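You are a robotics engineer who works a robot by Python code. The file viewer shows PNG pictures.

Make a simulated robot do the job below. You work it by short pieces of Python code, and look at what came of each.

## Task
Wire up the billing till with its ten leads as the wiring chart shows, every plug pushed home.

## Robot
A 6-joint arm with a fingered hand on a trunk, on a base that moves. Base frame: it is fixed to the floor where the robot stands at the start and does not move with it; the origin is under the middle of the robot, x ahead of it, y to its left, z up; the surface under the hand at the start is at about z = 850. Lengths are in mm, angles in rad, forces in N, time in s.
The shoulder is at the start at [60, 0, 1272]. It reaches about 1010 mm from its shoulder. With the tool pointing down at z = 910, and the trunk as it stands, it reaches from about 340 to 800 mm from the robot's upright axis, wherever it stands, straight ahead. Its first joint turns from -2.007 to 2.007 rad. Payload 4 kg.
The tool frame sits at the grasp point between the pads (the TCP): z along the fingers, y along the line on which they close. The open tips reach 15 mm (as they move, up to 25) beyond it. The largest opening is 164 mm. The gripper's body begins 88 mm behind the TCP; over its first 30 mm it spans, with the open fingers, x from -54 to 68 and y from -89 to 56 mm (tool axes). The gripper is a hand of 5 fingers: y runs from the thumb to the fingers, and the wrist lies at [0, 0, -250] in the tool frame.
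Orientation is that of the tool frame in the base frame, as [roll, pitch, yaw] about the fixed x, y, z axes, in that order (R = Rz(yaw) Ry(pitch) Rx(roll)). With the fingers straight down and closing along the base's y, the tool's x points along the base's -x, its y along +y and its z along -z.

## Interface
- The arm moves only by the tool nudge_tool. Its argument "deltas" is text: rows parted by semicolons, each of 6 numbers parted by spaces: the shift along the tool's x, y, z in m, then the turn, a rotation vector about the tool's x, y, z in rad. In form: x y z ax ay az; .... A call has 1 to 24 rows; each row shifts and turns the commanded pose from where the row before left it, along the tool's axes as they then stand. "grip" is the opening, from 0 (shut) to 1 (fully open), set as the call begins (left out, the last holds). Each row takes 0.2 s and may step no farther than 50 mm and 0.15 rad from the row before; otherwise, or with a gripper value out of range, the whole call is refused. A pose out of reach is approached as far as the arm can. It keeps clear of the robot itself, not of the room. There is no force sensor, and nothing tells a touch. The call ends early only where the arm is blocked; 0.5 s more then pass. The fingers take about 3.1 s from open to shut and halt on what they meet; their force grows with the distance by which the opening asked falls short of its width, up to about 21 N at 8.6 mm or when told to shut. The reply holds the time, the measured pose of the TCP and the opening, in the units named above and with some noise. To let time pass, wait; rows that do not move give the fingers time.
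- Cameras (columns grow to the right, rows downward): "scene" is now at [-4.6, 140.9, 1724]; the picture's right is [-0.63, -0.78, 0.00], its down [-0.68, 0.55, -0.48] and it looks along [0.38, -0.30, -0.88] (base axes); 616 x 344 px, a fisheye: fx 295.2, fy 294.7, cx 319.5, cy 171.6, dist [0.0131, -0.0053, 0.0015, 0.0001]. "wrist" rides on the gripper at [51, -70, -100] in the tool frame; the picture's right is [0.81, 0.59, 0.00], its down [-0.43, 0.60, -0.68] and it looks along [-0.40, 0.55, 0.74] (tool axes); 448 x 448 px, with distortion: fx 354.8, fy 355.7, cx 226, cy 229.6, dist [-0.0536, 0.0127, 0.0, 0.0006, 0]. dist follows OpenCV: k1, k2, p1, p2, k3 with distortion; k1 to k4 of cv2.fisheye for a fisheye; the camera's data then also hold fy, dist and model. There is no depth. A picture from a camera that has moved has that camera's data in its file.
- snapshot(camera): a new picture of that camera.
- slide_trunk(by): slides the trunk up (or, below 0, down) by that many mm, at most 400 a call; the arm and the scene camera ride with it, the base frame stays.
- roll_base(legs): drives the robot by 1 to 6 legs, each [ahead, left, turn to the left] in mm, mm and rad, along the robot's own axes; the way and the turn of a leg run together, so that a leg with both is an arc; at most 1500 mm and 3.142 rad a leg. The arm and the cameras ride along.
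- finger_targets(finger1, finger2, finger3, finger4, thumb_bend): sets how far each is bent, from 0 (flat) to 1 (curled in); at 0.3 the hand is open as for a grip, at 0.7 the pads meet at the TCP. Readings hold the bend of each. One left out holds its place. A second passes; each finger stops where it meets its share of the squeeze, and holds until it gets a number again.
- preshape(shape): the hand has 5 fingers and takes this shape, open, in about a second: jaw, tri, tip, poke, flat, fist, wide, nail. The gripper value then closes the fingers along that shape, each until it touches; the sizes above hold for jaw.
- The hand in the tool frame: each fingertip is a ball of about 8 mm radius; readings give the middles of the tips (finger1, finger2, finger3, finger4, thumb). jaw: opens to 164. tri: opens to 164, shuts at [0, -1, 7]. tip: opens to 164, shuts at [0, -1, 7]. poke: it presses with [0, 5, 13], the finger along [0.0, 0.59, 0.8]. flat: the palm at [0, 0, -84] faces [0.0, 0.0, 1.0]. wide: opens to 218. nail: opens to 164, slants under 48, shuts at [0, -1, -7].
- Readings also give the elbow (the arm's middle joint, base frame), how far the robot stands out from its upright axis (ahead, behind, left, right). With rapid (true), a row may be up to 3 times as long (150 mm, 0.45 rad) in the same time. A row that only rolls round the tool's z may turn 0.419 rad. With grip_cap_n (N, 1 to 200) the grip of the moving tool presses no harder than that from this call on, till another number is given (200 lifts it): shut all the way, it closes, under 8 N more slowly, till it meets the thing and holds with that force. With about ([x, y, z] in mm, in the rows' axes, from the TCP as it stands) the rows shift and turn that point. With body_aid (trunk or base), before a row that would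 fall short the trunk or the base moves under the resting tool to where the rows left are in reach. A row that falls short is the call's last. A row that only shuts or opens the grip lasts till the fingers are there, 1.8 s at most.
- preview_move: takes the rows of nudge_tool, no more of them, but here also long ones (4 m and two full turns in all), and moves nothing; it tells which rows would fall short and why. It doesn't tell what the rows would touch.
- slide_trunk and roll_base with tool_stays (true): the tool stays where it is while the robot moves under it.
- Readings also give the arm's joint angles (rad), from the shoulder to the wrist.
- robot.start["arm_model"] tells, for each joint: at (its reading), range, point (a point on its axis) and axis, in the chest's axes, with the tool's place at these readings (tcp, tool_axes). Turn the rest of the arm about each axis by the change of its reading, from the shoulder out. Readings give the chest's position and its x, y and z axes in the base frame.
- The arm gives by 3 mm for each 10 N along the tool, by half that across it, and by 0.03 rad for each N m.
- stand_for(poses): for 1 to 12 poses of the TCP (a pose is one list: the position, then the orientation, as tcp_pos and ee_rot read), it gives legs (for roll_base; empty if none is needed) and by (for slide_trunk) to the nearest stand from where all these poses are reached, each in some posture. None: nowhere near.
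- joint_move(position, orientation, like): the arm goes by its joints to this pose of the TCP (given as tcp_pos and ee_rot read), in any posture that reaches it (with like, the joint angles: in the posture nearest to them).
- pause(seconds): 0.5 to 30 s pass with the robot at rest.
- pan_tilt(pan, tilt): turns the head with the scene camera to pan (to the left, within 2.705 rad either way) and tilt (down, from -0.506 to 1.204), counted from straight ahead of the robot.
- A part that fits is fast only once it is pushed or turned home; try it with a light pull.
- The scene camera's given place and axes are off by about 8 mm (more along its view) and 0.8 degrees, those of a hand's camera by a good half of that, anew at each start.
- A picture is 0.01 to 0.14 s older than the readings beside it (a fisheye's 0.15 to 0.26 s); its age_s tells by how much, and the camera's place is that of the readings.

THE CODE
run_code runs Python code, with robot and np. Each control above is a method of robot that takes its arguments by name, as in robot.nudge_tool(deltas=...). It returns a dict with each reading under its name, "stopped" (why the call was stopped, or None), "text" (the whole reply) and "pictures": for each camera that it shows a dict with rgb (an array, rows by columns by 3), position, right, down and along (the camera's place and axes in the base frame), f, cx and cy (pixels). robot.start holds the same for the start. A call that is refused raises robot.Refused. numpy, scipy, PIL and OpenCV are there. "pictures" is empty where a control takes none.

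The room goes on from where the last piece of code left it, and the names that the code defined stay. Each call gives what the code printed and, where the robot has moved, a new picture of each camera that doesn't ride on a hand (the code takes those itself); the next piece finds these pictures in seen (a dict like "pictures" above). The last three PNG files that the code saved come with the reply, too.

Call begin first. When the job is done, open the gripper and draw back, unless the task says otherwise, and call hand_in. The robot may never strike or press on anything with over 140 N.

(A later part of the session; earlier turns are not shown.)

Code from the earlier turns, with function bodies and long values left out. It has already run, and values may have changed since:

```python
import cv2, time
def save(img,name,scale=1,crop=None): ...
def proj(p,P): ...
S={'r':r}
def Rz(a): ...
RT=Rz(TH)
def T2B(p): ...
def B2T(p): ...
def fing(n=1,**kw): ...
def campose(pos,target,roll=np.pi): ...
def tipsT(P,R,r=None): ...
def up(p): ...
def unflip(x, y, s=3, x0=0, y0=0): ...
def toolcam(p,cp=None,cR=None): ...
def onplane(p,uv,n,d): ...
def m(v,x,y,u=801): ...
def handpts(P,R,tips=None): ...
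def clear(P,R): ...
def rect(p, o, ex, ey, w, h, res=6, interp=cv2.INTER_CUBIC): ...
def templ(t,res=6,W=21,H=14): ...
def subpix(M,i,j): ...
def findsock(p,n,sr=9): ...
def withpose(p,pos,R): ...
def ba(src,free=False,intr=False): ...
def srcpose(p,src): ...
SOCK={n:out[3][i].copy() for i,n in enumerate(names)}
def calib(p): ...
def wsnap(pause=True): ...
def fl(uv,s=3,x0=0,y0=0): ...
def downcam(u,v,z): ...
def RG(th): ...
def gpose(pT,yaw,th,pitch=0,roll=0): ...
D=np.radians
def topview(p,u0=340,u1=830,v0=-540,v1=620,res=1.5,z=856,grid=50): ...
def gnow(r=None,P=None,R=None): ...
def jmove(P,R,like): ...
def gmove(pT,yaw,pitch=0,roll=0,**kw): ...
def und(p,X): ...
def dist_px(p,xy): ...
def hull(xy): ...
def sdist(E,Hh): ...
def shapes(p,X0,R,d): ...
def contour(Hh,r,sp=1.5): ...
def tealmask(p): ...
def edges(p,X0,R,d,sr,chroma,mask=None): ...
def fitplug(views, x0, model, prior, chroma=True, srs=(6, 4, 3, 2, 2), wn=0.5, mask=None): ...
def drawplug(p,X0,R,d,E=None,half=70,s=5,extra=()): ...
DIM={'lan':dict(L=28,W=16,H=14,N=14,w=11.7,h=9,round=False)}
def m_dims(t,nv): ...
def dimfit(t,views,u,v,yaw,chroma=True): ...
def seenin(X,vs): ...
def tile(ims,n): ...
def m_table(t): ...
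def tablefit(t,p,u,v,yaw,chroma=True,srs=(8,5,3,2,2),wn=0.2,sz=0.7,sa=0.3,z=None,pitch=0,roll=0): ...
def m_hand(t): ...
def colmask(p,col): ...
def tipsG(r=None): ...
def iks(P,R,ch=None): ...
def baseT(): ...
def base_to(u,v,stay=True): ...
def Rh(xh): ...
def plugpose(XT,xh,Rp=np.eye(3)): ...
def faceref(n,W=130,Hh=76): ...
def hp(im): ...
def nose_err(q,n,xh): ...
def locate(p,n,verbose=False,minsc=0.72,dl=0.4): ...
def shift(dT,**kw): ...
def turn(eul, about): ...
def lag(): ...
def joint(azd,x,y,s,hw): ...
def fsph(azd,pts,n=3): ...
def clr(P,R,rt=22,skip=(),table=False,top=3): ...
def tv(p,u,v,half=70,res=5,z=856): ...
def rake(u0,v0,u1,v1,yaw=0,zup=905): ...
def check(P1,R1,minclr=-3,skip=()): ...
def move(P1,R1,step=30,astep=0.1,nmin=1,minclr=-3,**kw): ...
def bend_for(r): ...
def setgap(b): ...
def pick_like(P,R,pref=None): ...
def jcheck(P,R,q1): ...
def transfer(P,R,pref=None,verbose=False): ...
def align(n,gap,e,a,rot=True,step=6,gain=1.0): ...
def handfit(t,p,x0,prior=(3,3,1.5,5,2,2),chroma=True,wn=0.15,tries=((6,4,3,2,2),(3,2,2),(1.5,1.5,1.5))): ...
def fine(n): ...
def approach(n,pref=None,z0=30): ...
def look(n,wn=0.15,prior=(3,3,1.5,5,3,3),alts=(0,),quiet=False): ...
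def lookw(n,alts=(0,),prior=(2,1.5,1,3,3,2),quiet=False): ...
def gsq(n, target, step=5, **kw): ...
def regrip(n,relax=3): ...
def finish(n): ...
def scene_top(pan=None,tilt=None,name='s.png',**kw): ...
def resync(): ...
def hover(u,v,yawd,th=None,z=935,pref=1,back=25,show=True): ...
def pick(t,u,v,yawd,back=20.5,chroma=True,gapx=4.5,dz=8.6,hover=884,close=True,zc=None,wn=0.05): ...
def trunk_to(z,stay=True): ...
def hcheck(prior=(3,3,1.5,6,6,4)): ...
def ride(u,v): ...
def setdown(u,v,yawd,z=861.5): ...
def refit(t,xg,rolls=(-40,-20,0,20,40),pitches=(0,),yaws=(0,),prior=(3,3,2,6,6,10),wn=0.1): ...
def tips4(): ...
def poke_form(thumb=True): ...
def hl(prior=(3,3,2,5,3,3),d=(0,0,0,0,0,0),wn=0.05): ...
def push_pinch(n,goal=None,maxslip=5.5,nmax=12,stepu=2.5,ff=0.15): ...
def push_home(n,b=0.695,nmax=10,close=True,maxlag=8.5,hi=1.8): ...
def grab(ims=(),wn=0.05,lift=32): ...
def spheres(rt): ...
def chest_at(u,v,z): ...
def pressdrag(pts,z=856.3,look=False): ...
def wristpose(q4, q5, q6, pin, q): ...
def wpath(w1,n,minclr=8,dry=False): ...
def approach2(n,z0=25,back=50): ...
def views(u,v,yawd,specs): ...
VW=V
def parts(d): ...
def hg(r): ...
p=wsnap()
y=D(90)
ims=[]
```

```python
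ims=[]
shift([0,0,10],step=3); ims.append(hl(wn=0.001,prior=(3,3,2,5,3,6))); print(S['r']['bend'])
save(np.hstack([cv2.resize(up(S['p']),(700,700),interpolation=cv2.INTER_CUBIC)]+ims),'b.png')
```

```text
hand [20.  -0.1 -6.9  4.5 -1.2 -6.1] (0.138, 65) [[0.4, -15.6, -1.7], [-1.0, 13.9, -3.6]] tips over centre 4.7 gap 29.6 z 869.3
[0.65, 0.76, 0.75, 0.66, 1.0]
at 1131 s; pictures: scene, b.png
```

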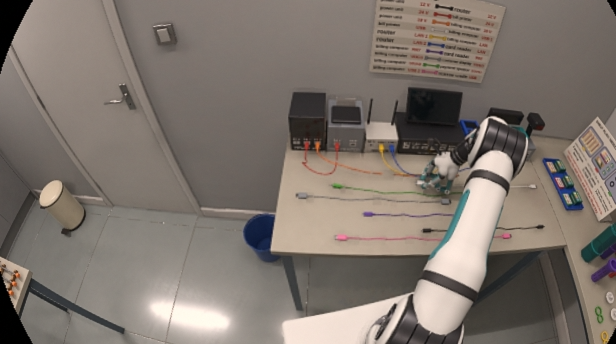

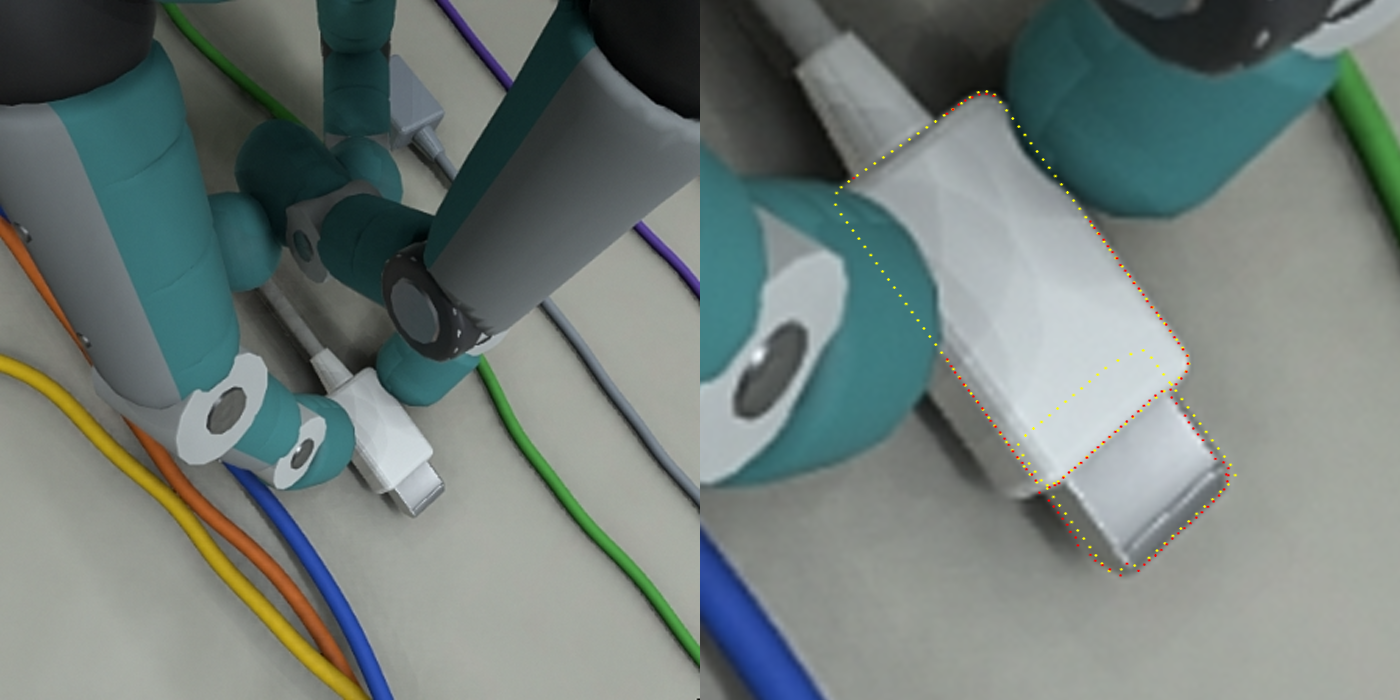

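```python
ims=[]
fing(2,finger1=0.85,finger4=0.85); ims.append(hl(wn=0.001,prior=(3,3,3,6,4,8),d=(-1,0,2,-2,0,0))); print(S['r']['bend'])
save(np.hstack([cv2.resize(up(S['p']),(700,700),interpolation=cv2.INTER_CUBIC)]+ims),'b.png')
```

```text
hand [ 19.   -0.2  -6.8   3.   -1.5 -12.3] (0.149, 62) [[-0.8, -14.9, -2.9], [-2.1, 13.3, -4.1]] tips over centre 3.9 gap 28.3 z 869.2
[0.65, 0.76, 0.75, 0.66, 1.0]
at 1133 s; pictures: scene, b.png
```

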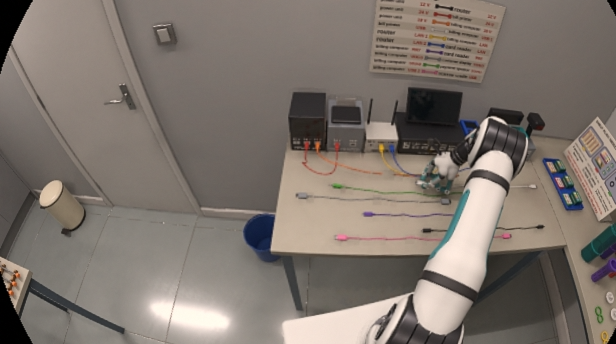

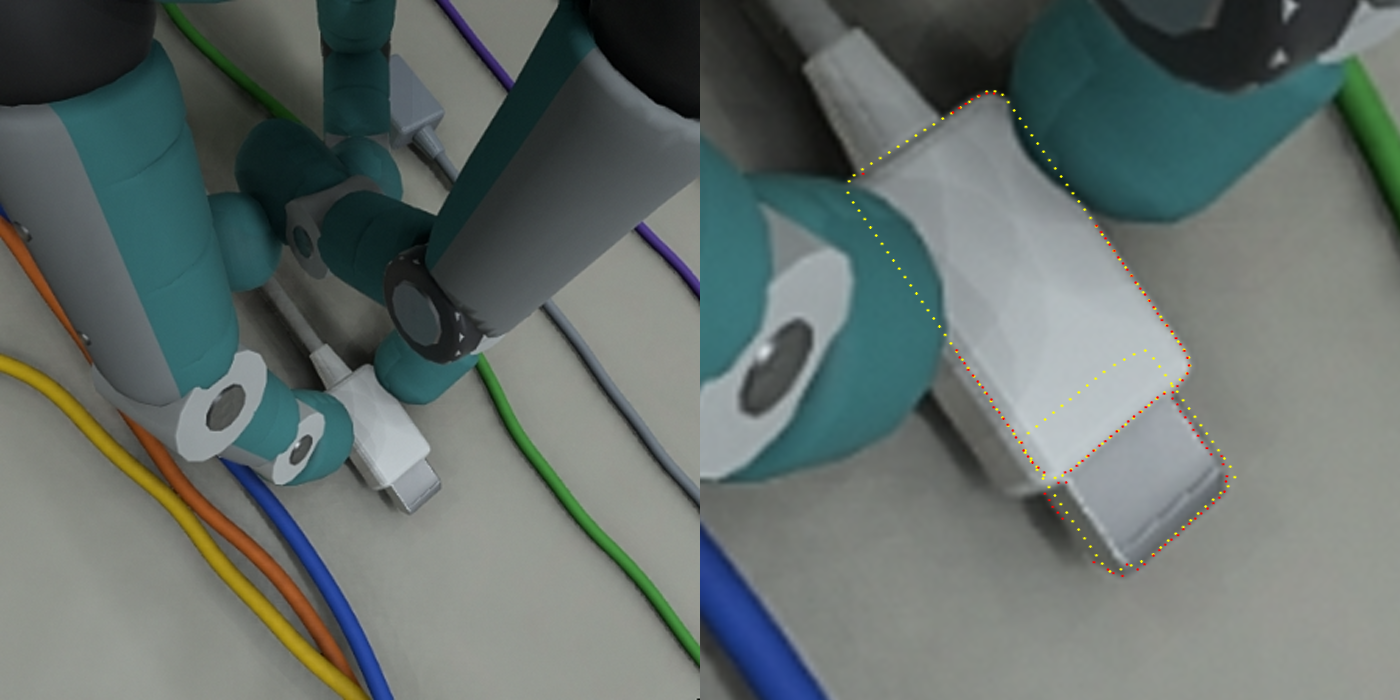

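```python
def parts(d):
    L,W,H,N,w,h=d['L'],d['W'],d['H'],d['N'],d['w'],d['h']; r=d.get('r',1.3)
    zs=(-H/2+r,H/2-r) if 'slab' not in d else (d['slab']-0.27,d['slab']+0.27)
    body=np.array([[x,y,z] for x in(-L+r,-r) for y in(-W/2+r,W/2-r) for z in zs])
    if d['round']: nose=(np.array([[-3,0,0],[N-w/2,0,0.]]),w/2)
    else:
        rn=d.get('rn',0.7); nose=(np.array([[x,y,z] for x in(-3,N-rn) for y in(-w/2+rn,w/2-rn) for z in(-h/2+rn,h/2-rn)]),rn)
    return [(body,r),nose,(np.array([[-L+2,0,0],[-L-30,0,0.]]),3.6)]
def crop(p,X,half=55,s=7,gain=2.2):
    c=proj(p,X); x0,y0=int(c[0]-half),int(c[1]-half)
    M=np.array([[-s,0,(x0+2*half)*s],[0,-s,(y0+2*half)*s]],float); im=cv2.warpAffine(p['rgb'],M,(2*half*s,2*half*s),flags=cv2.INTER_CUBIC).astype(float)
    return np.clip((im-im.mean())*gain+128,0,255).astype(np.uint8)
X0,Rp,d=m_hand('usbw')(S['xh'],S['p'])
save(np.hstack([crop(S['p'],X0-Rp[:,0]*6),crop(VW[0],T2B([650,100,855.4]))]),'a.png')
```

```text
at 1133 s; pictures: a.png
```

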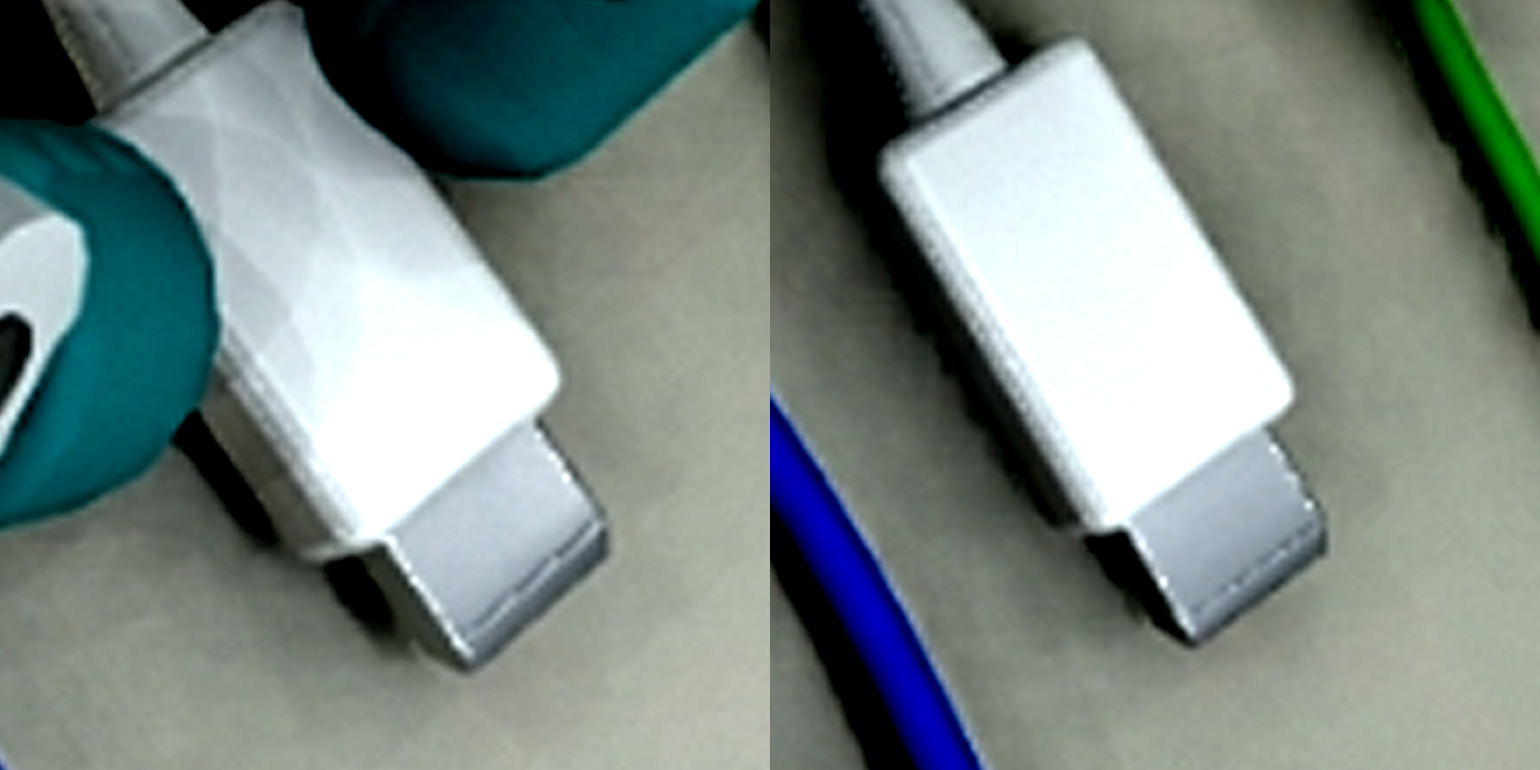

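```python
gmove([648,95,885],D(86),step=8); gmove([646,130,888],D(86),step=10); hl(wn=0.001,prior=(3,3,3,6,4,8))
ride(2,440); im=hl(wn=0.001,prior=(3,3,3,6,4,8)); print(gnow())
save(np.hstack([cv2.resize(up(S['p']),(700,700),interpolation=cv2.INTER_CUBIC),im]),'b.png')
```

```text
hand [ 18.9  -0.   -7.4   3.2  -2.1 -12.3] (0.13, 64) [[-0.8, -14.9, -2.9], [-2.1, 13.3, -4.1]] tips over centre 4.7 gap 28.3 z 888.2
base (array([  0.205, 442.198]), -0.003) [0.689, 0.981, 0.0, 1.342, 0.525, 1.072, 0.89]
hand [ 18.9   0.2  -7.6   3.1  -2.4 -11.2] (0.152, 64) [[-0.8, -14.9, -2.9], [-2.1, 13.3, -4.1]] tips over centre 4.9 gap 28.3 z 887.3
(array([644.689, 308.491, 887.081]), array([85.646, -0.109,  0.   ]))
at 1138 s; pictures: scene, b.png
```

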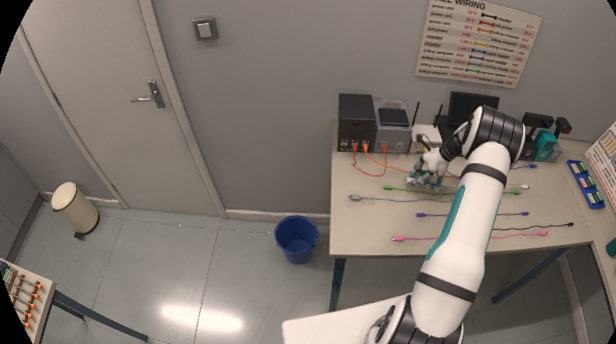

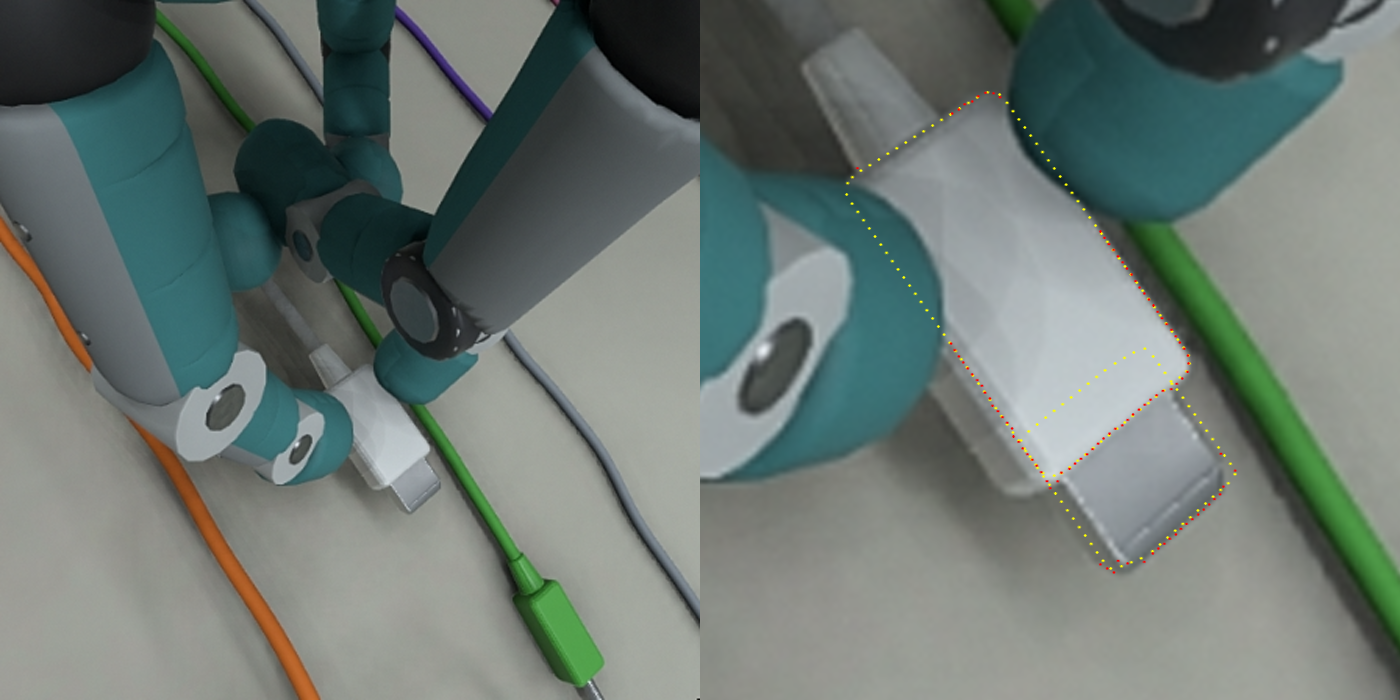

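```python
print(clr(*plugpose(SOCK['BUSB']+[-3,0,0],S['xh']),14))
base_to(2,560); resync()
gmove([650,350,895],D(60),step=10,astep=0.06); gmove([670,355,915],D(25),step=10,astep=0.06); trunk_to(1060); resync(); print(S['r']['joint angles'])
im=hl(wn=0.001,prior=(3,3,3,6,4,8))
save(np.hstack([cv2.resize(up(S['p']),(700,700),interpolation=cv2.INTER_CUBIC),im]),'b.png')
print([s.round(2) for s in iks(*plugpose(SOCK['BUSB']+[-3,0,0],S['xh']))],[s.round(2) for s in iks(*gpose(SOCK['BUSB']+[-37,0,0],0,S['th']))])
```

```text
[(12.9, 'th', 'B'), (13.7, 'f4', 'B'), (15.1, 'f1', 'B')]
base (array([  2.532, 558.385]), 0.005) [0.846, 1.147, 0.0, 1.016, 0.442, 1.269, 0.852]
[0.752, 0.539, 0.0, 1.653, 0.595, 0.744, 1.801]
hand [ 19.3   0.1  -7.    4.4  -2.1 -12.9] (0.158, 62) [[-0.8, -14.9, -2.9], [-2.1, 13.3, -4.1]] tips over centre 4.3 gap 28.3 z 915.3
[array([0.68, 0.81, 0.  , 1.23, 0.48, 0.81, 2.56]), array([ 0.68,  0.81,  0.  ,  1.23, -2.66, -0.81, -0.58])] [array([0.64, 0.71, 0.  , 1.42, 0.33, 0.57, 2.52]), array([ 0.64,  0.71,  0.  ,  1.42, -2.81, -0.57, -0.62])]
at 1152 s; pictures: scene, b.png
```

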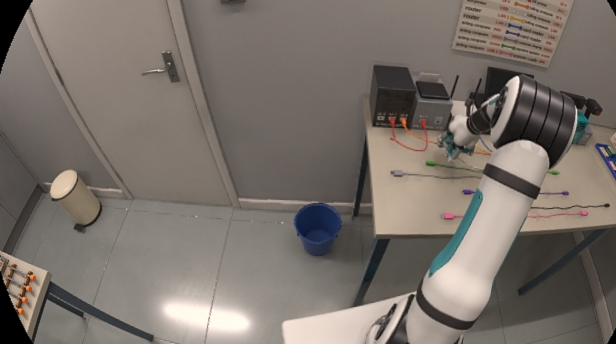

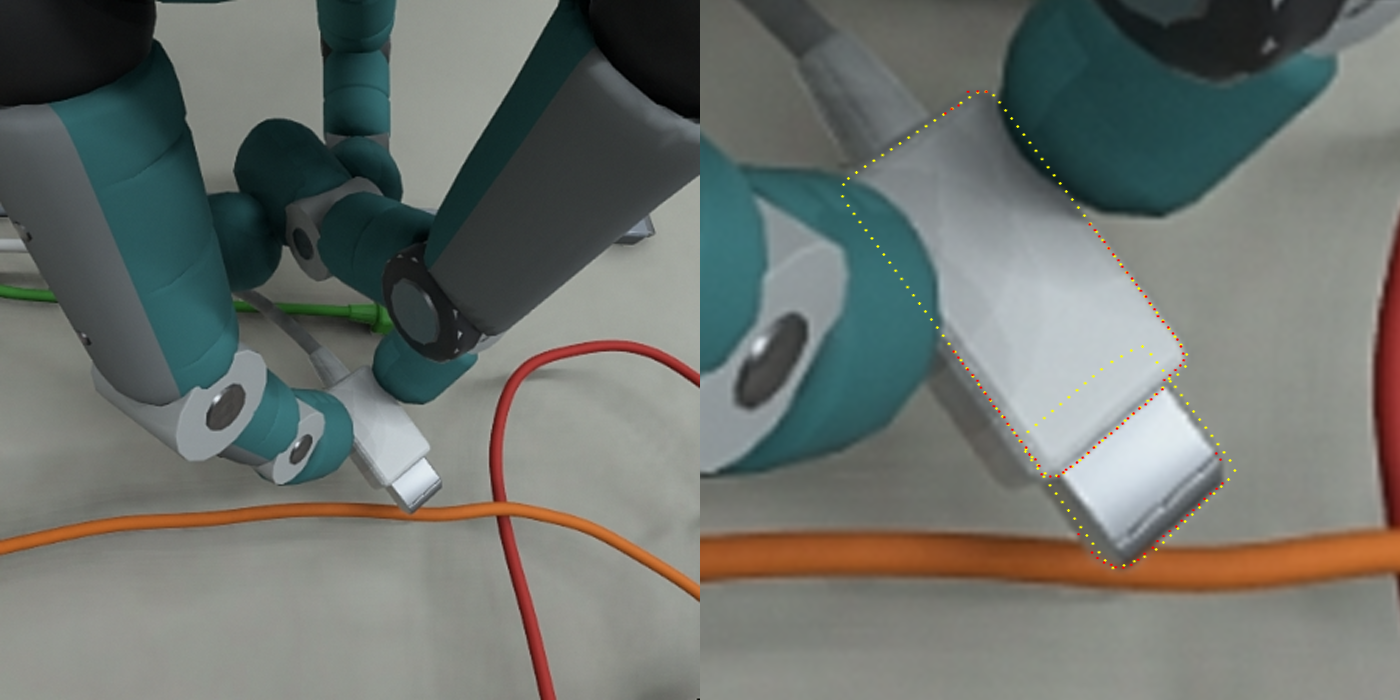

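```python
def parts(d):
    L,W,H,N,w,h=d['L'],d['W'],d['H'],d['N'],d['w'],d['h']; r=d.get('r',1.3)
    zs=(-H/2+r,H/2-r) if 'slab' not in d else (d['slab']-0.27,d['slab']+0.27)
    body=np.array([[x,y,z] for x in(-L+r,-r) for y in(-W/2+r,W/2-r) for z in zs])
    if d['round']: nose=(np.array([[-3,0,0],[N-w/2,0,0.]]),w/2)
    elif 'nz' in d:
        rn=0.3; nose=(np.array([[x,y,d['nz']-rn] for x in(-3,N-1.6) for y in(-w/2+rn,w/2-rn)]+[[N-rn,y,d['nz']-1.0] for y in(-w/2+0.9,w/2-0.9)]),rn)
    else:
        rn=d.get('rn',0.7); nose=(np.array([[x,y,z] for x in(-3,N-rn) for y in(-w/2+rn,w/2-rn) for z in(-h/2+rn,h/2-rn)]),rn)
    return [(body,r),nose,(np.array([[-L+2,0,0],[-L-30,0,0.]]),3.6)]
for i,p in enumerate(VW): p['vi']=i
def mo(x,p):
    d=dict(DIM['usbw']); d.update(N=x[4],w=x[5],nz=x[6]); return T2B(x[:3]+x[7+3*p['vi']:10+3*p['vi']]),RT@Rz(D(x[3])),d
x,Es,st=fitplug(VW,[650,106.3,855.3,90,8.7,11.8,2.2]+[0]*12,mo,[3,3,1,3,2,2,2]+[0.5]*12,False,(3,2,2),1.0); print(x[:7],st)
save(tile([drawplug(p,*mo(x,p),E,50,4) for p,E in zip(VW,Es)],4),'a.png')
DIM['usbw'].update(N=round(x[4],2),w=round(x[5],2),nz=round(x[6],2))
for wn in (0.001,0.5,1):
    xh,im,st=handfit('usbw',S['p'],S['xh'],(3,3,3,6,6,8),False,wn); print(wn,xh.round(1),st)
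save(im,'b.png')
```

```text
[650.103 106.296 854.999  90.287   9.387  11.64    1.006] (593, 0.221)
0.001 [ 19.3   0.1  -7.    4.3  -2.2 -13. ] (117, 0.155, 62)
0.5 [ 19.3   0.7  -8.6   5.3   0.3 -11.7] (115, 0.233, 57)
1 [ 19.3   0.8  -8.9   5.3   0.6 -11.3] (116, 0.292, 55)
at 1152 s; pictures: a.png, b.png
```

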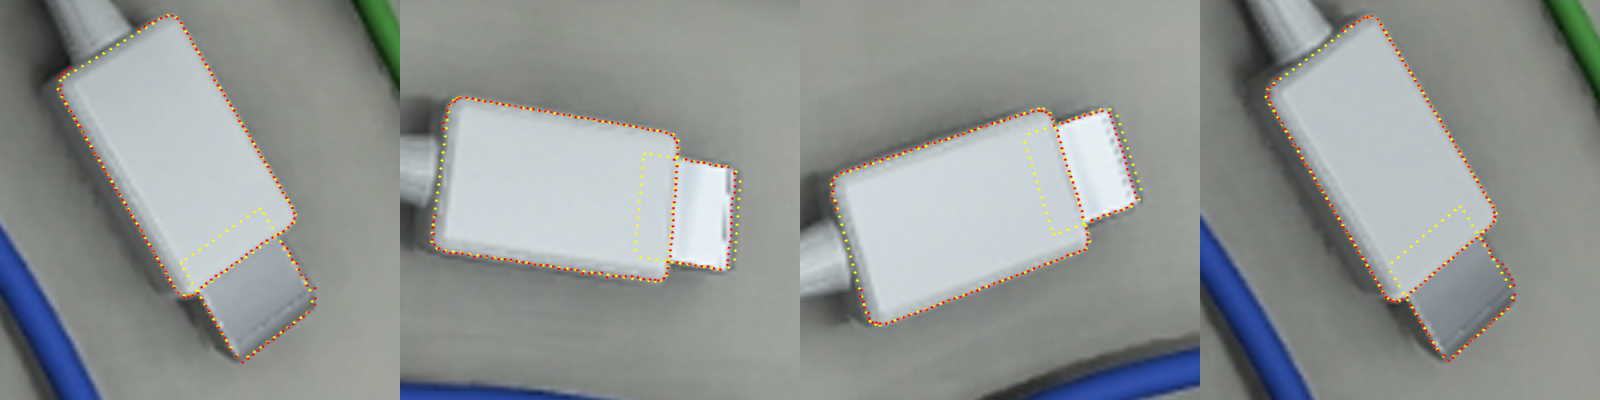

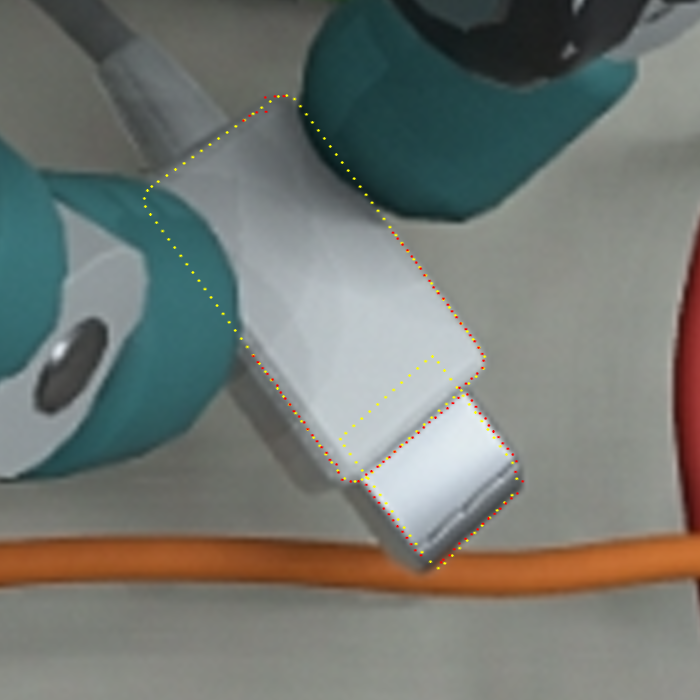

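```python
DIM['usbw'].update(N=9.2,nz=1.6,w=11.7); DIM['usb'].update(N=9.2); DIM['vid'].update(N=9.1)
S['xh']=np.array([19.3,0.4,-7.7,4.5,-1,-12.]); approach2('BUSB')
```

```text
hand [ 19.3   0.4  -7.9   4.5  -1.8 -12.1] (105, 0.166, 61)
hand [ 19.3   0.4  -7.9   4.6  -1.3 -12.2] (0.18, 59) loc ([1.3, 0.2, -0.9], 9, 0.12) NOSE [-18.7   0.6  -1.6] [ 0.3  0.3 -0.1] lag [-1.4 -0.5  1.6] tips [-1.5 -0.8 -3.5]
hand [ 19.3   0.4  -8.    4.5  -1.5 -12.3] (0.181, 58) loc ([0.9, 0.8, -2.0], 9, 0.09) NOSE [-11.1  -0.3   0.3] [ 0.1  0.2 -0.2] lag [-0.3 -0.1  1.1] tips [-1.5 -0.8 -3.5]
hand [ 18.7   0.2  -7.5   4.1  -2.8 -12.4] (0.166, 57) loc ([-0.1, 1.0, -0.1], 6, 0.14) NOSE [-2.1 -0.1  0.6] [-0.5 -1.  -0.2] lag [-1.3 -0.4  1.2] tips [-1.5 -0.8 -3.5]
hand [ 18.7  -0.   -7.1   4.1  -3.4 -12.7] (0.159, 60) loc ([1.8, 0.9, -0.1], 5, 0.14) NOSE [-2.2  0.1 -0.1] [-0.8 -1.7 -0.5] lag [-1.1 -0.8  1.7] tips [-1.5 -0.8 -3.5]
[0.686, 0.773, 0.0, 1.293, 0.489, 0.768, 2.532]
at 1160 s; pictures: scene, b.png
```

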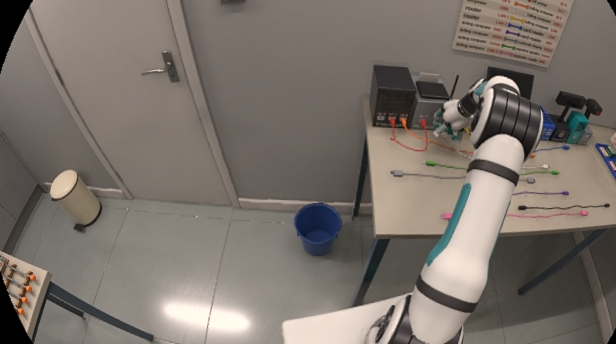

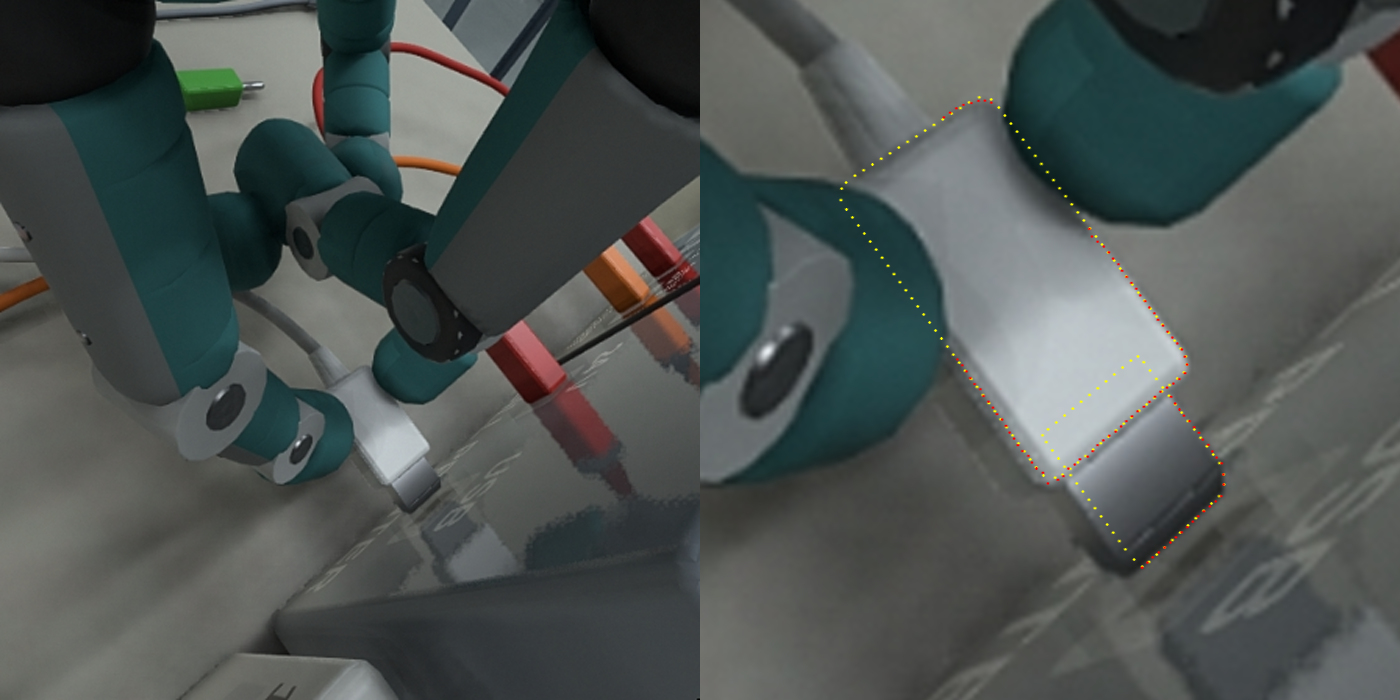

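```python
print(clr(*S['cmd'],14,top=4))
push_pinch('BUSB',goal=5.0,maxslip=2.5,nmax=4,stepu=2.0)
```

```text
[(22.6, 'f4', 'B'), (23.2, 'th', 'B'), (24.8, 'f1', 'B'), (30.2, 'f4', 'B24')]
hand [ 18.6  -0.1  -6.8   3.8  -4.  -12.9] (0.155, 61) loc ([1.5, -0.2, -0.9], 5, 0.12) NOSE [-0.2  0.5  0.8] [-1.1 -2.2 -0.7] lag [-1.2 -1.4  1.2] tips [-1.5 -0.8 -3.5]
hand [ 17.3   0.1  -7.1   4.   -3.5 -13.9] (0.139, 60) loc ([0.9, 1.5, 0.1], 5, 0.15) NOSE [0.  0.2 1. ] [-0.8 -1.7 -1.7] lag [-0.6 -1.   0.7] tips [-2.8 -0.  -3.4]
hand [ 19.5   1.1  -7.8   5.8  -4.9 -14.1] (0.236, 21) loc ([0.9, 0.5, -0.8], 5, 0.14) NOSE [4.7 1.3 0.9] [ 0.6 -3.5 -1.8] lag [-1.1 -1.1  0.6] tips [-3.3 -0.8 -0.3]
slip -2.7
at 1164 s; pictures: scene, b.png
```

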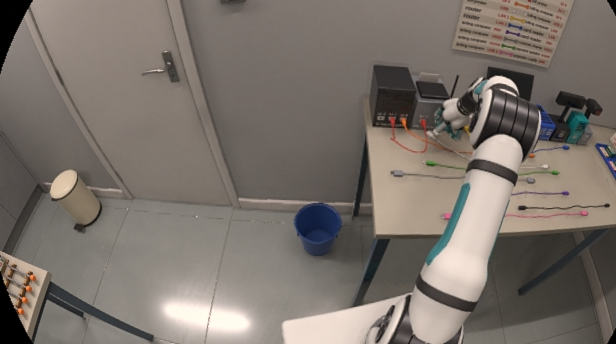

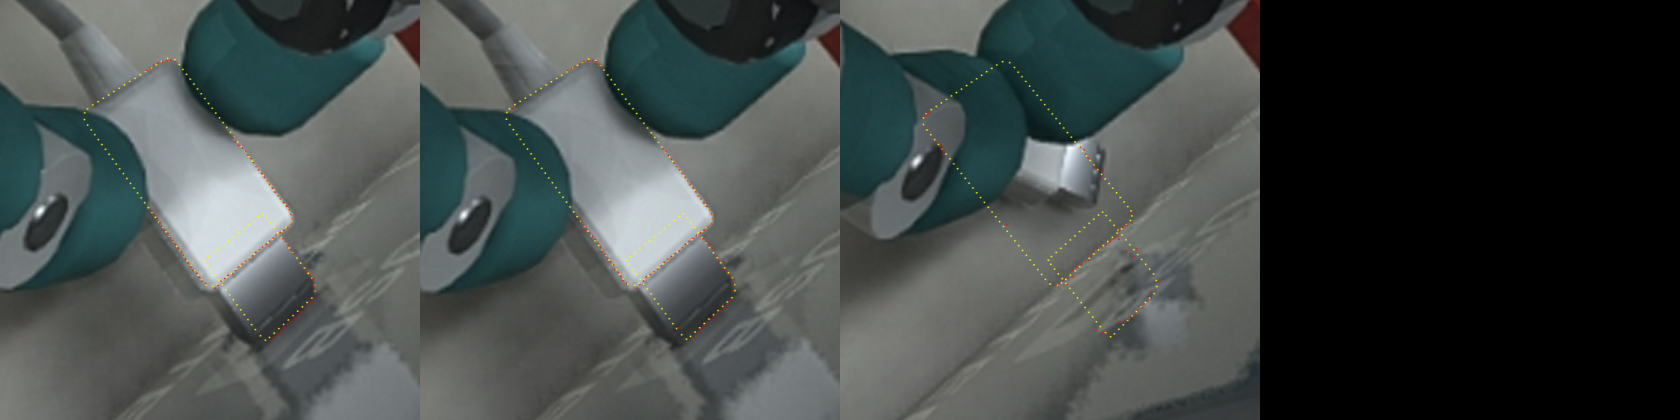

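```python
shift([-15,0,15],step=8); setgap(0.55); gmove([720,320,945],D(30),step=15); trunk_to(1180); resync(); gmove([705,300,940],D(55),step=15)
p=wsnap(); save(topview(p,640,800,240,400,5,856,10),'a.png'); save(up(p),'b.png',1.5)
```

```text
at 1174 s; pictures: scene, a.png, b.png
```

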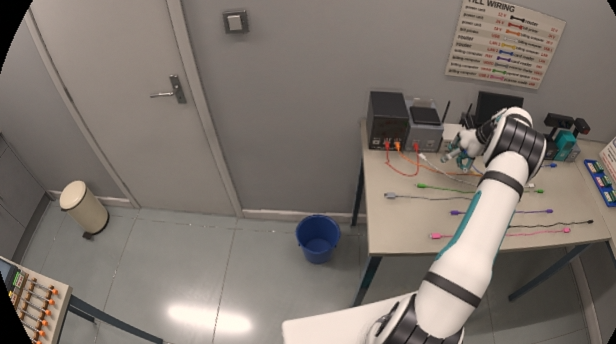

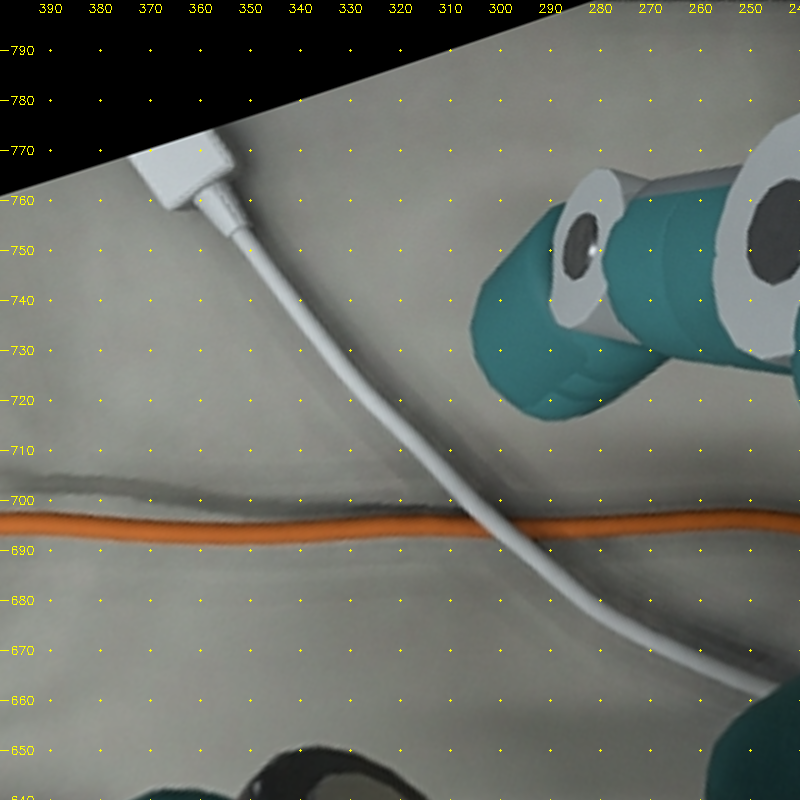

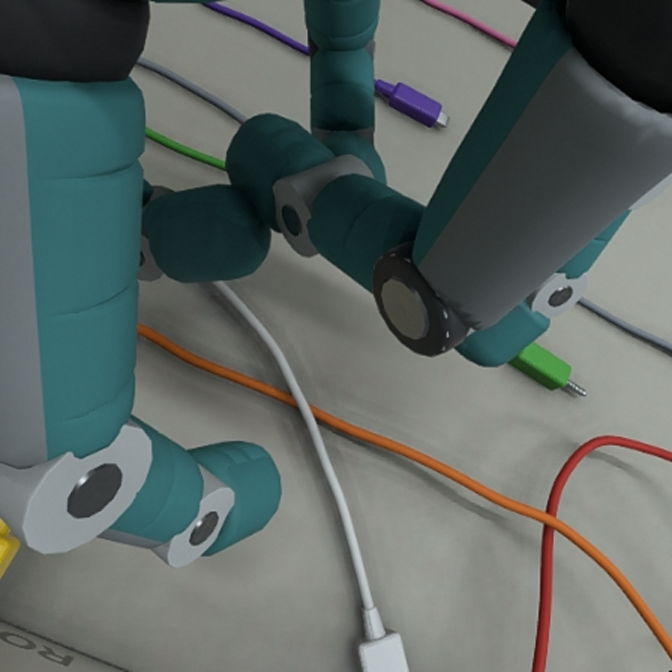

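```python
gmove([640,300,1000],D(55),step=25); ride(2,60); scene_top(); print(gnow(),S['r']['joint angles'])
```

```text
base (array([ 1.842, 53.416]), 0.011) [0.887, 0.752, 0.0, 1.384, 0.553, 1.087, 1.264]
(array([ 642.173, -198.547,  999.628]), array([55.394,  0.292,  0.057])) [0.887, 0.752, 0.0, 1.386, 0.553, 1.086, 1.264]
at 1179 s; pictures: scene, s.png
```

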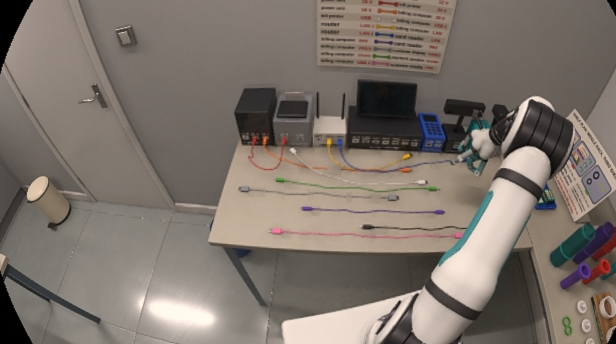

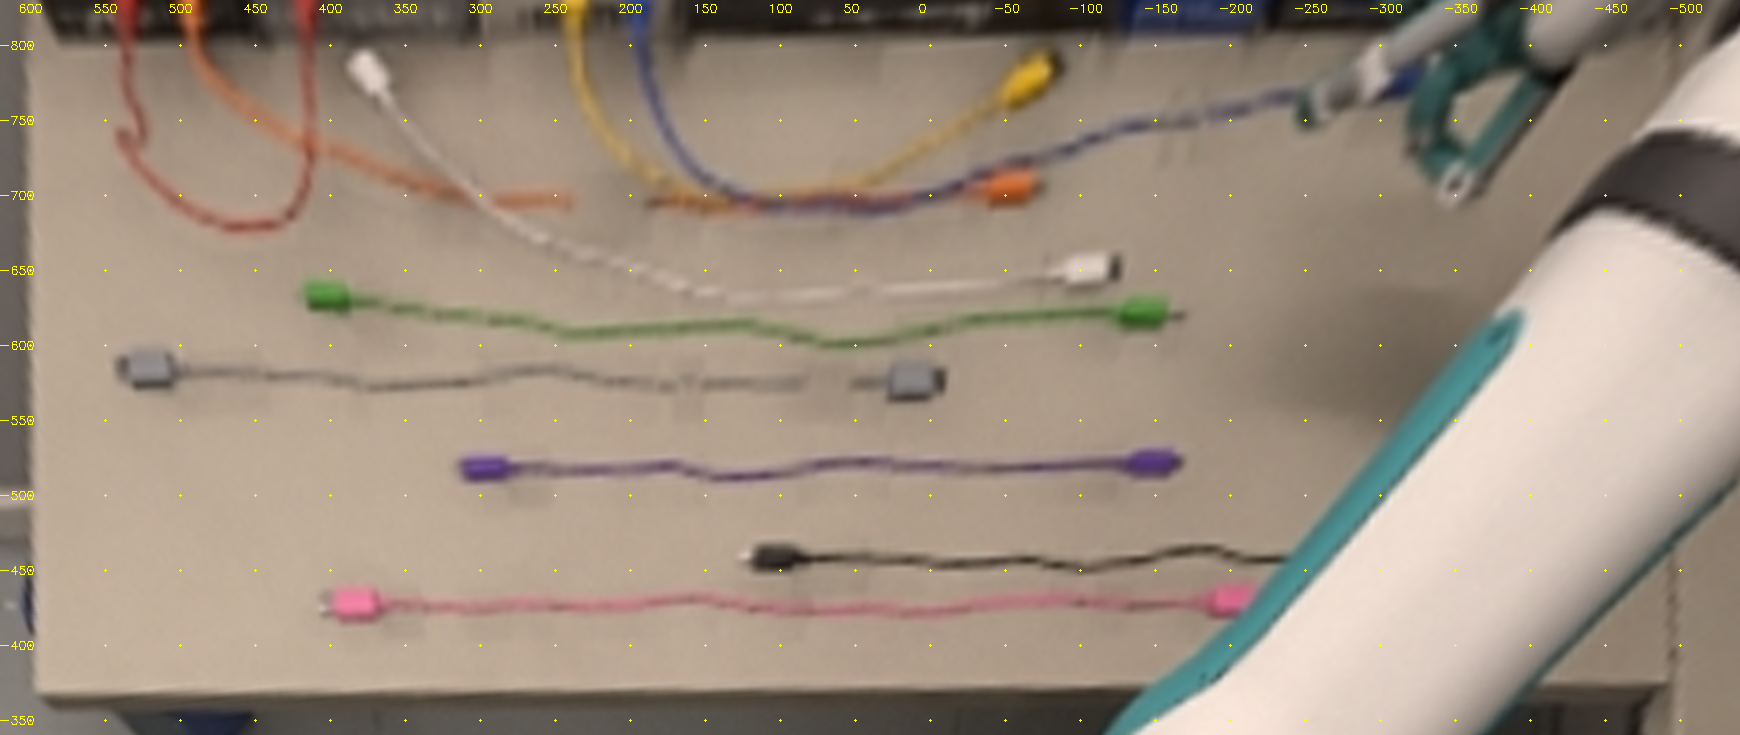

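```python
gmove([580,-120,1010],D(70),step=30); S['th']=D(28)
transfer(*gpose([600,-90,1000],D(-86),S['th']),1)
hover(650,-122,-86,28,z=930,pref=1); print(S['r']['joint angles'])
```

```text
to [ 0.32  0.51  0.    1.8  -0.65  0.87 -1.27] (140.7, 'c2', 'table') 975 
clear at pick [(10.0, 'c2', 'table'), (10.0, 'c3', 'table')]
to [ 0.33  0.74  0.    1.62 -0.68  0.83 -1.24] (81.0, 'c2', 'table') 930 
[0.333, 0.735, 0.0, 1.62, -0.677, 0.833, -1.239]
at 1188 s; pictures: scene, a.png
```

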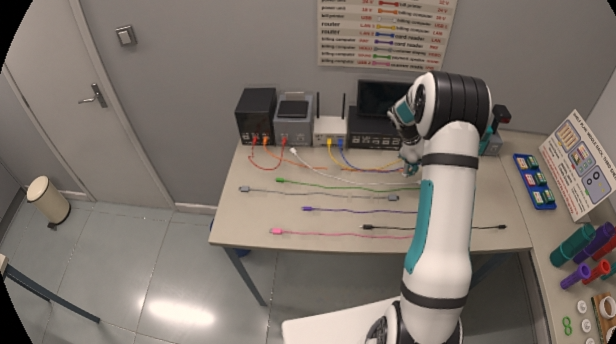

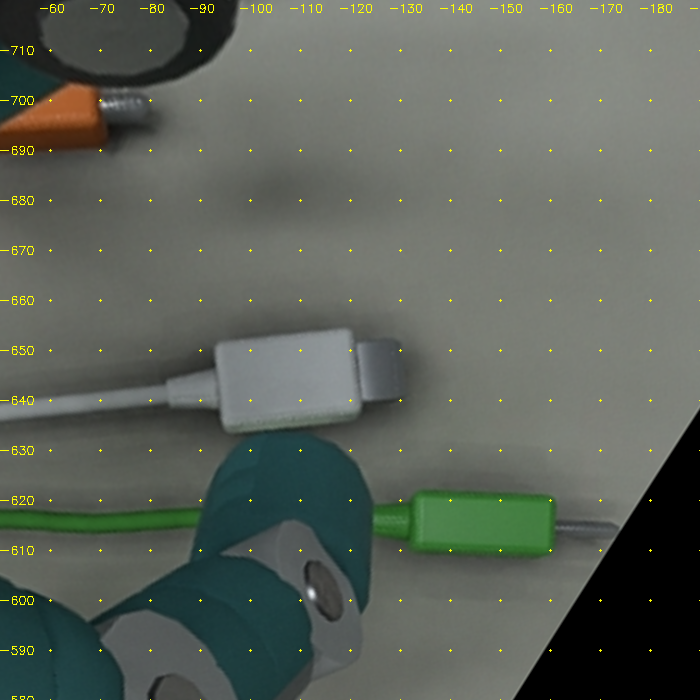

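```python
y=D(-86); gmove([648,-108,885],y,step=15); hg(21.5); gmove([648,-108,866],y,step=8); gmove([648,-108,859.3],y,step=3)
gmove([664,-108,859.3],y,step=3); gmove([661,-108,860],y,step=3); gmove([660,-100,885],y,step=8); setgap(0.58); p=wsnap(); save(tv(p,650,-110,50,6),'a.png')
```

```text
at 1198 s; pictures: scene, a.png
```

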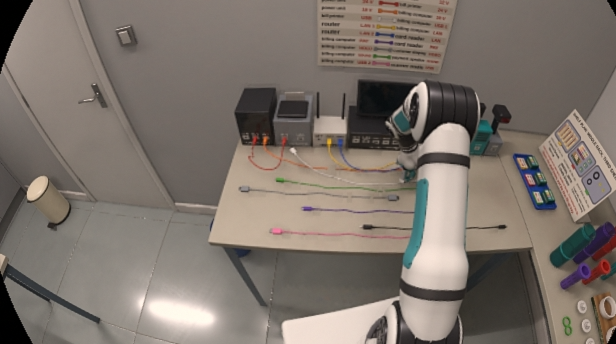

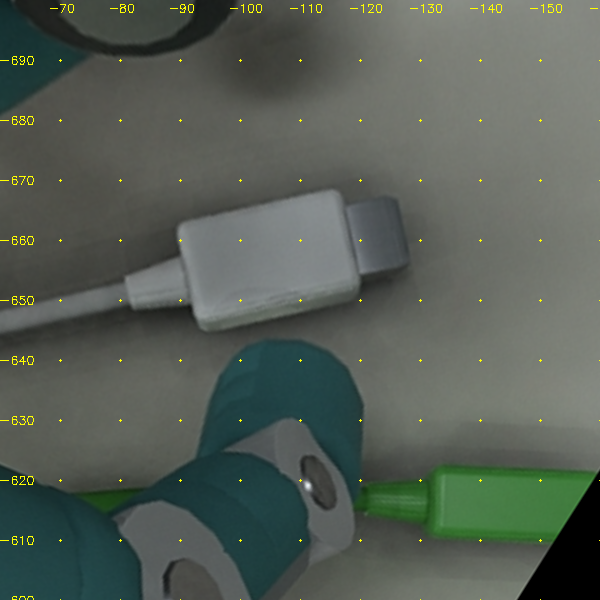

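```python
pick('usbw',659.5,-118.5,-78,back=19.5,chroma=False,dz=7.6,gapx=1.8,close=False,wn=0.3); print(gnow())
fing(2,finger1=1.0,finger4=1.0); ims=[hl(wn=0.3,prior=(3,3,3,6,4,8),d=(-2,0,1,0,0,0))]; print(S['r']['bend'])
shift([0,0,8],step=3); ims.append(hl(wn=0.3,prior=(3,3,3,6,4,8))); save(np.hstack(ims),'a.png',0.8)
```

```text
table [ 659.8 -118.8  855.6  -77.6   -0.     0. ] (153, 0.173)
low [ 19.5  -0.8 -16.   -0.2  -0.   -0. ] (136, 0.192, 74)
down 858.2 [19.2  0.2 -2.8 -0.1 -0.  -0. ] (171, 0.202, 95) [[1.6, -18.8, 1.2], [1.0, 19.3, 1.7]]
(array([654.761, -98.577, 858.081]), array([-77.658,  -0.109,  -0.229]))
hand [ 17.9  -1.5  -1.3   3.1   0.5 -14.3] (0.21, 59) [[0.1, -16.7, -0.8], [-2.8, 13.3, 3.1]] tips over centre 2.3 gap 30.4 z 859.8
[0.65, 0.76, 0.76, 0.69, 1.0]
hand [ 16.4  -0.9  -1.9   7.2  -0.8 -10.6] (0.234, 58) [[-1.1, -18.1, -1.1], [-4.1, 11.5, 3.9]] tips over centre 3.6 gap 30.2 z 867.7
at 1209 s; pictures: scene, b.png, a.png
```

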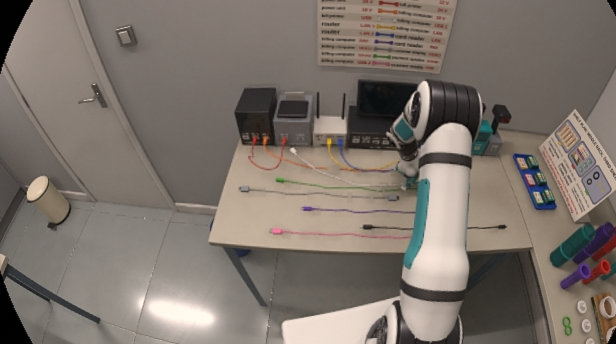

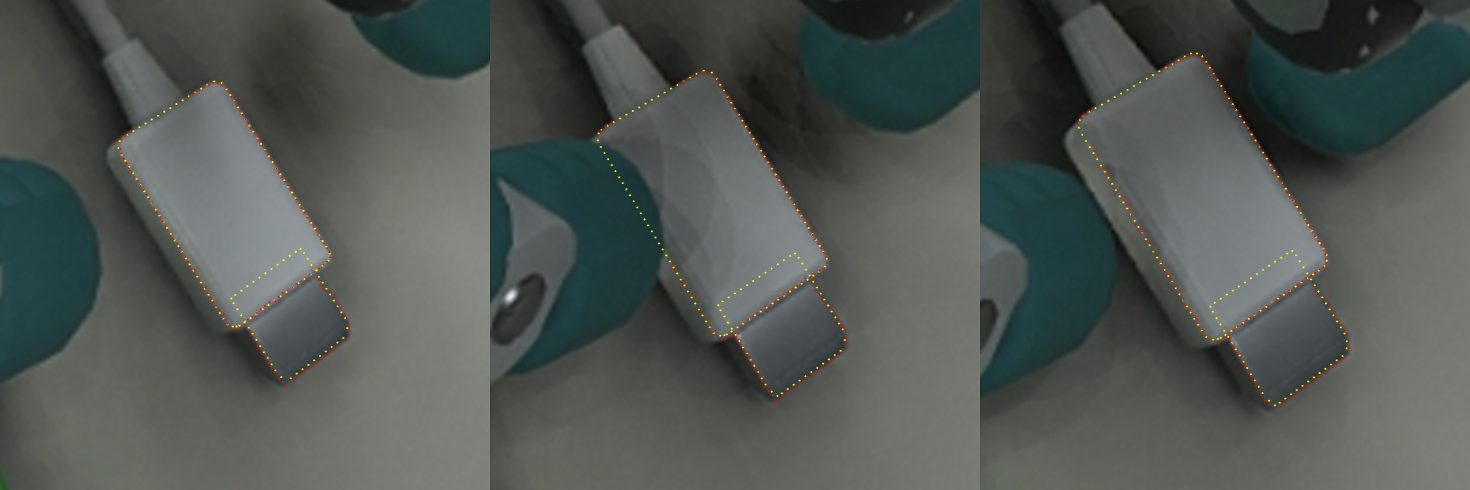

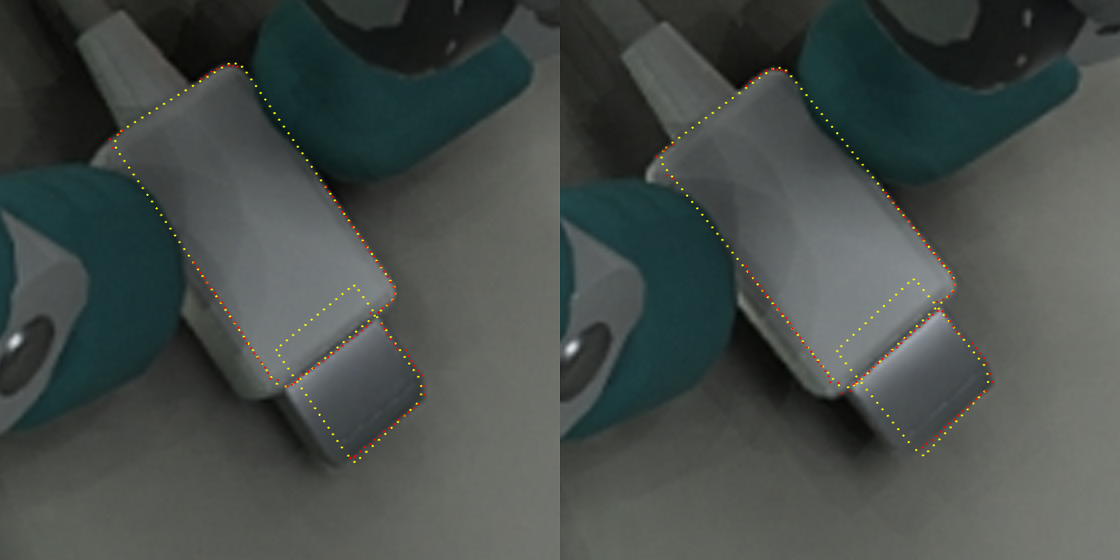

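```python
shift([0,0,14],step=5); p=wsnap(); x,im,st=tablefit('snd',p,616,-161,-91,True,(6,4,3,2),0.3); print(x.round(1),st); PED=x.copy()
im2=refit('usbw',np.array([16.5,-1,-2,7,0,0]),rolls=(-10,0,10,20),wn=0.5,prior=(3,3,2.5,6,4,8))
save(np.hstack([im,im2]),'a.png')
```

```text
[ 615.  -159.   857.2  -93.5    0.    -0.4] (110, 0.324)
refit [16.4 -1.1 -1.8  8.7  1.1  7.4] (128, 0.224, 55) [[-1.1, -18.1, -1.1], [-4.1, 11.5, 3.9]]
at 1211 s; pictures: scene, a.png
```

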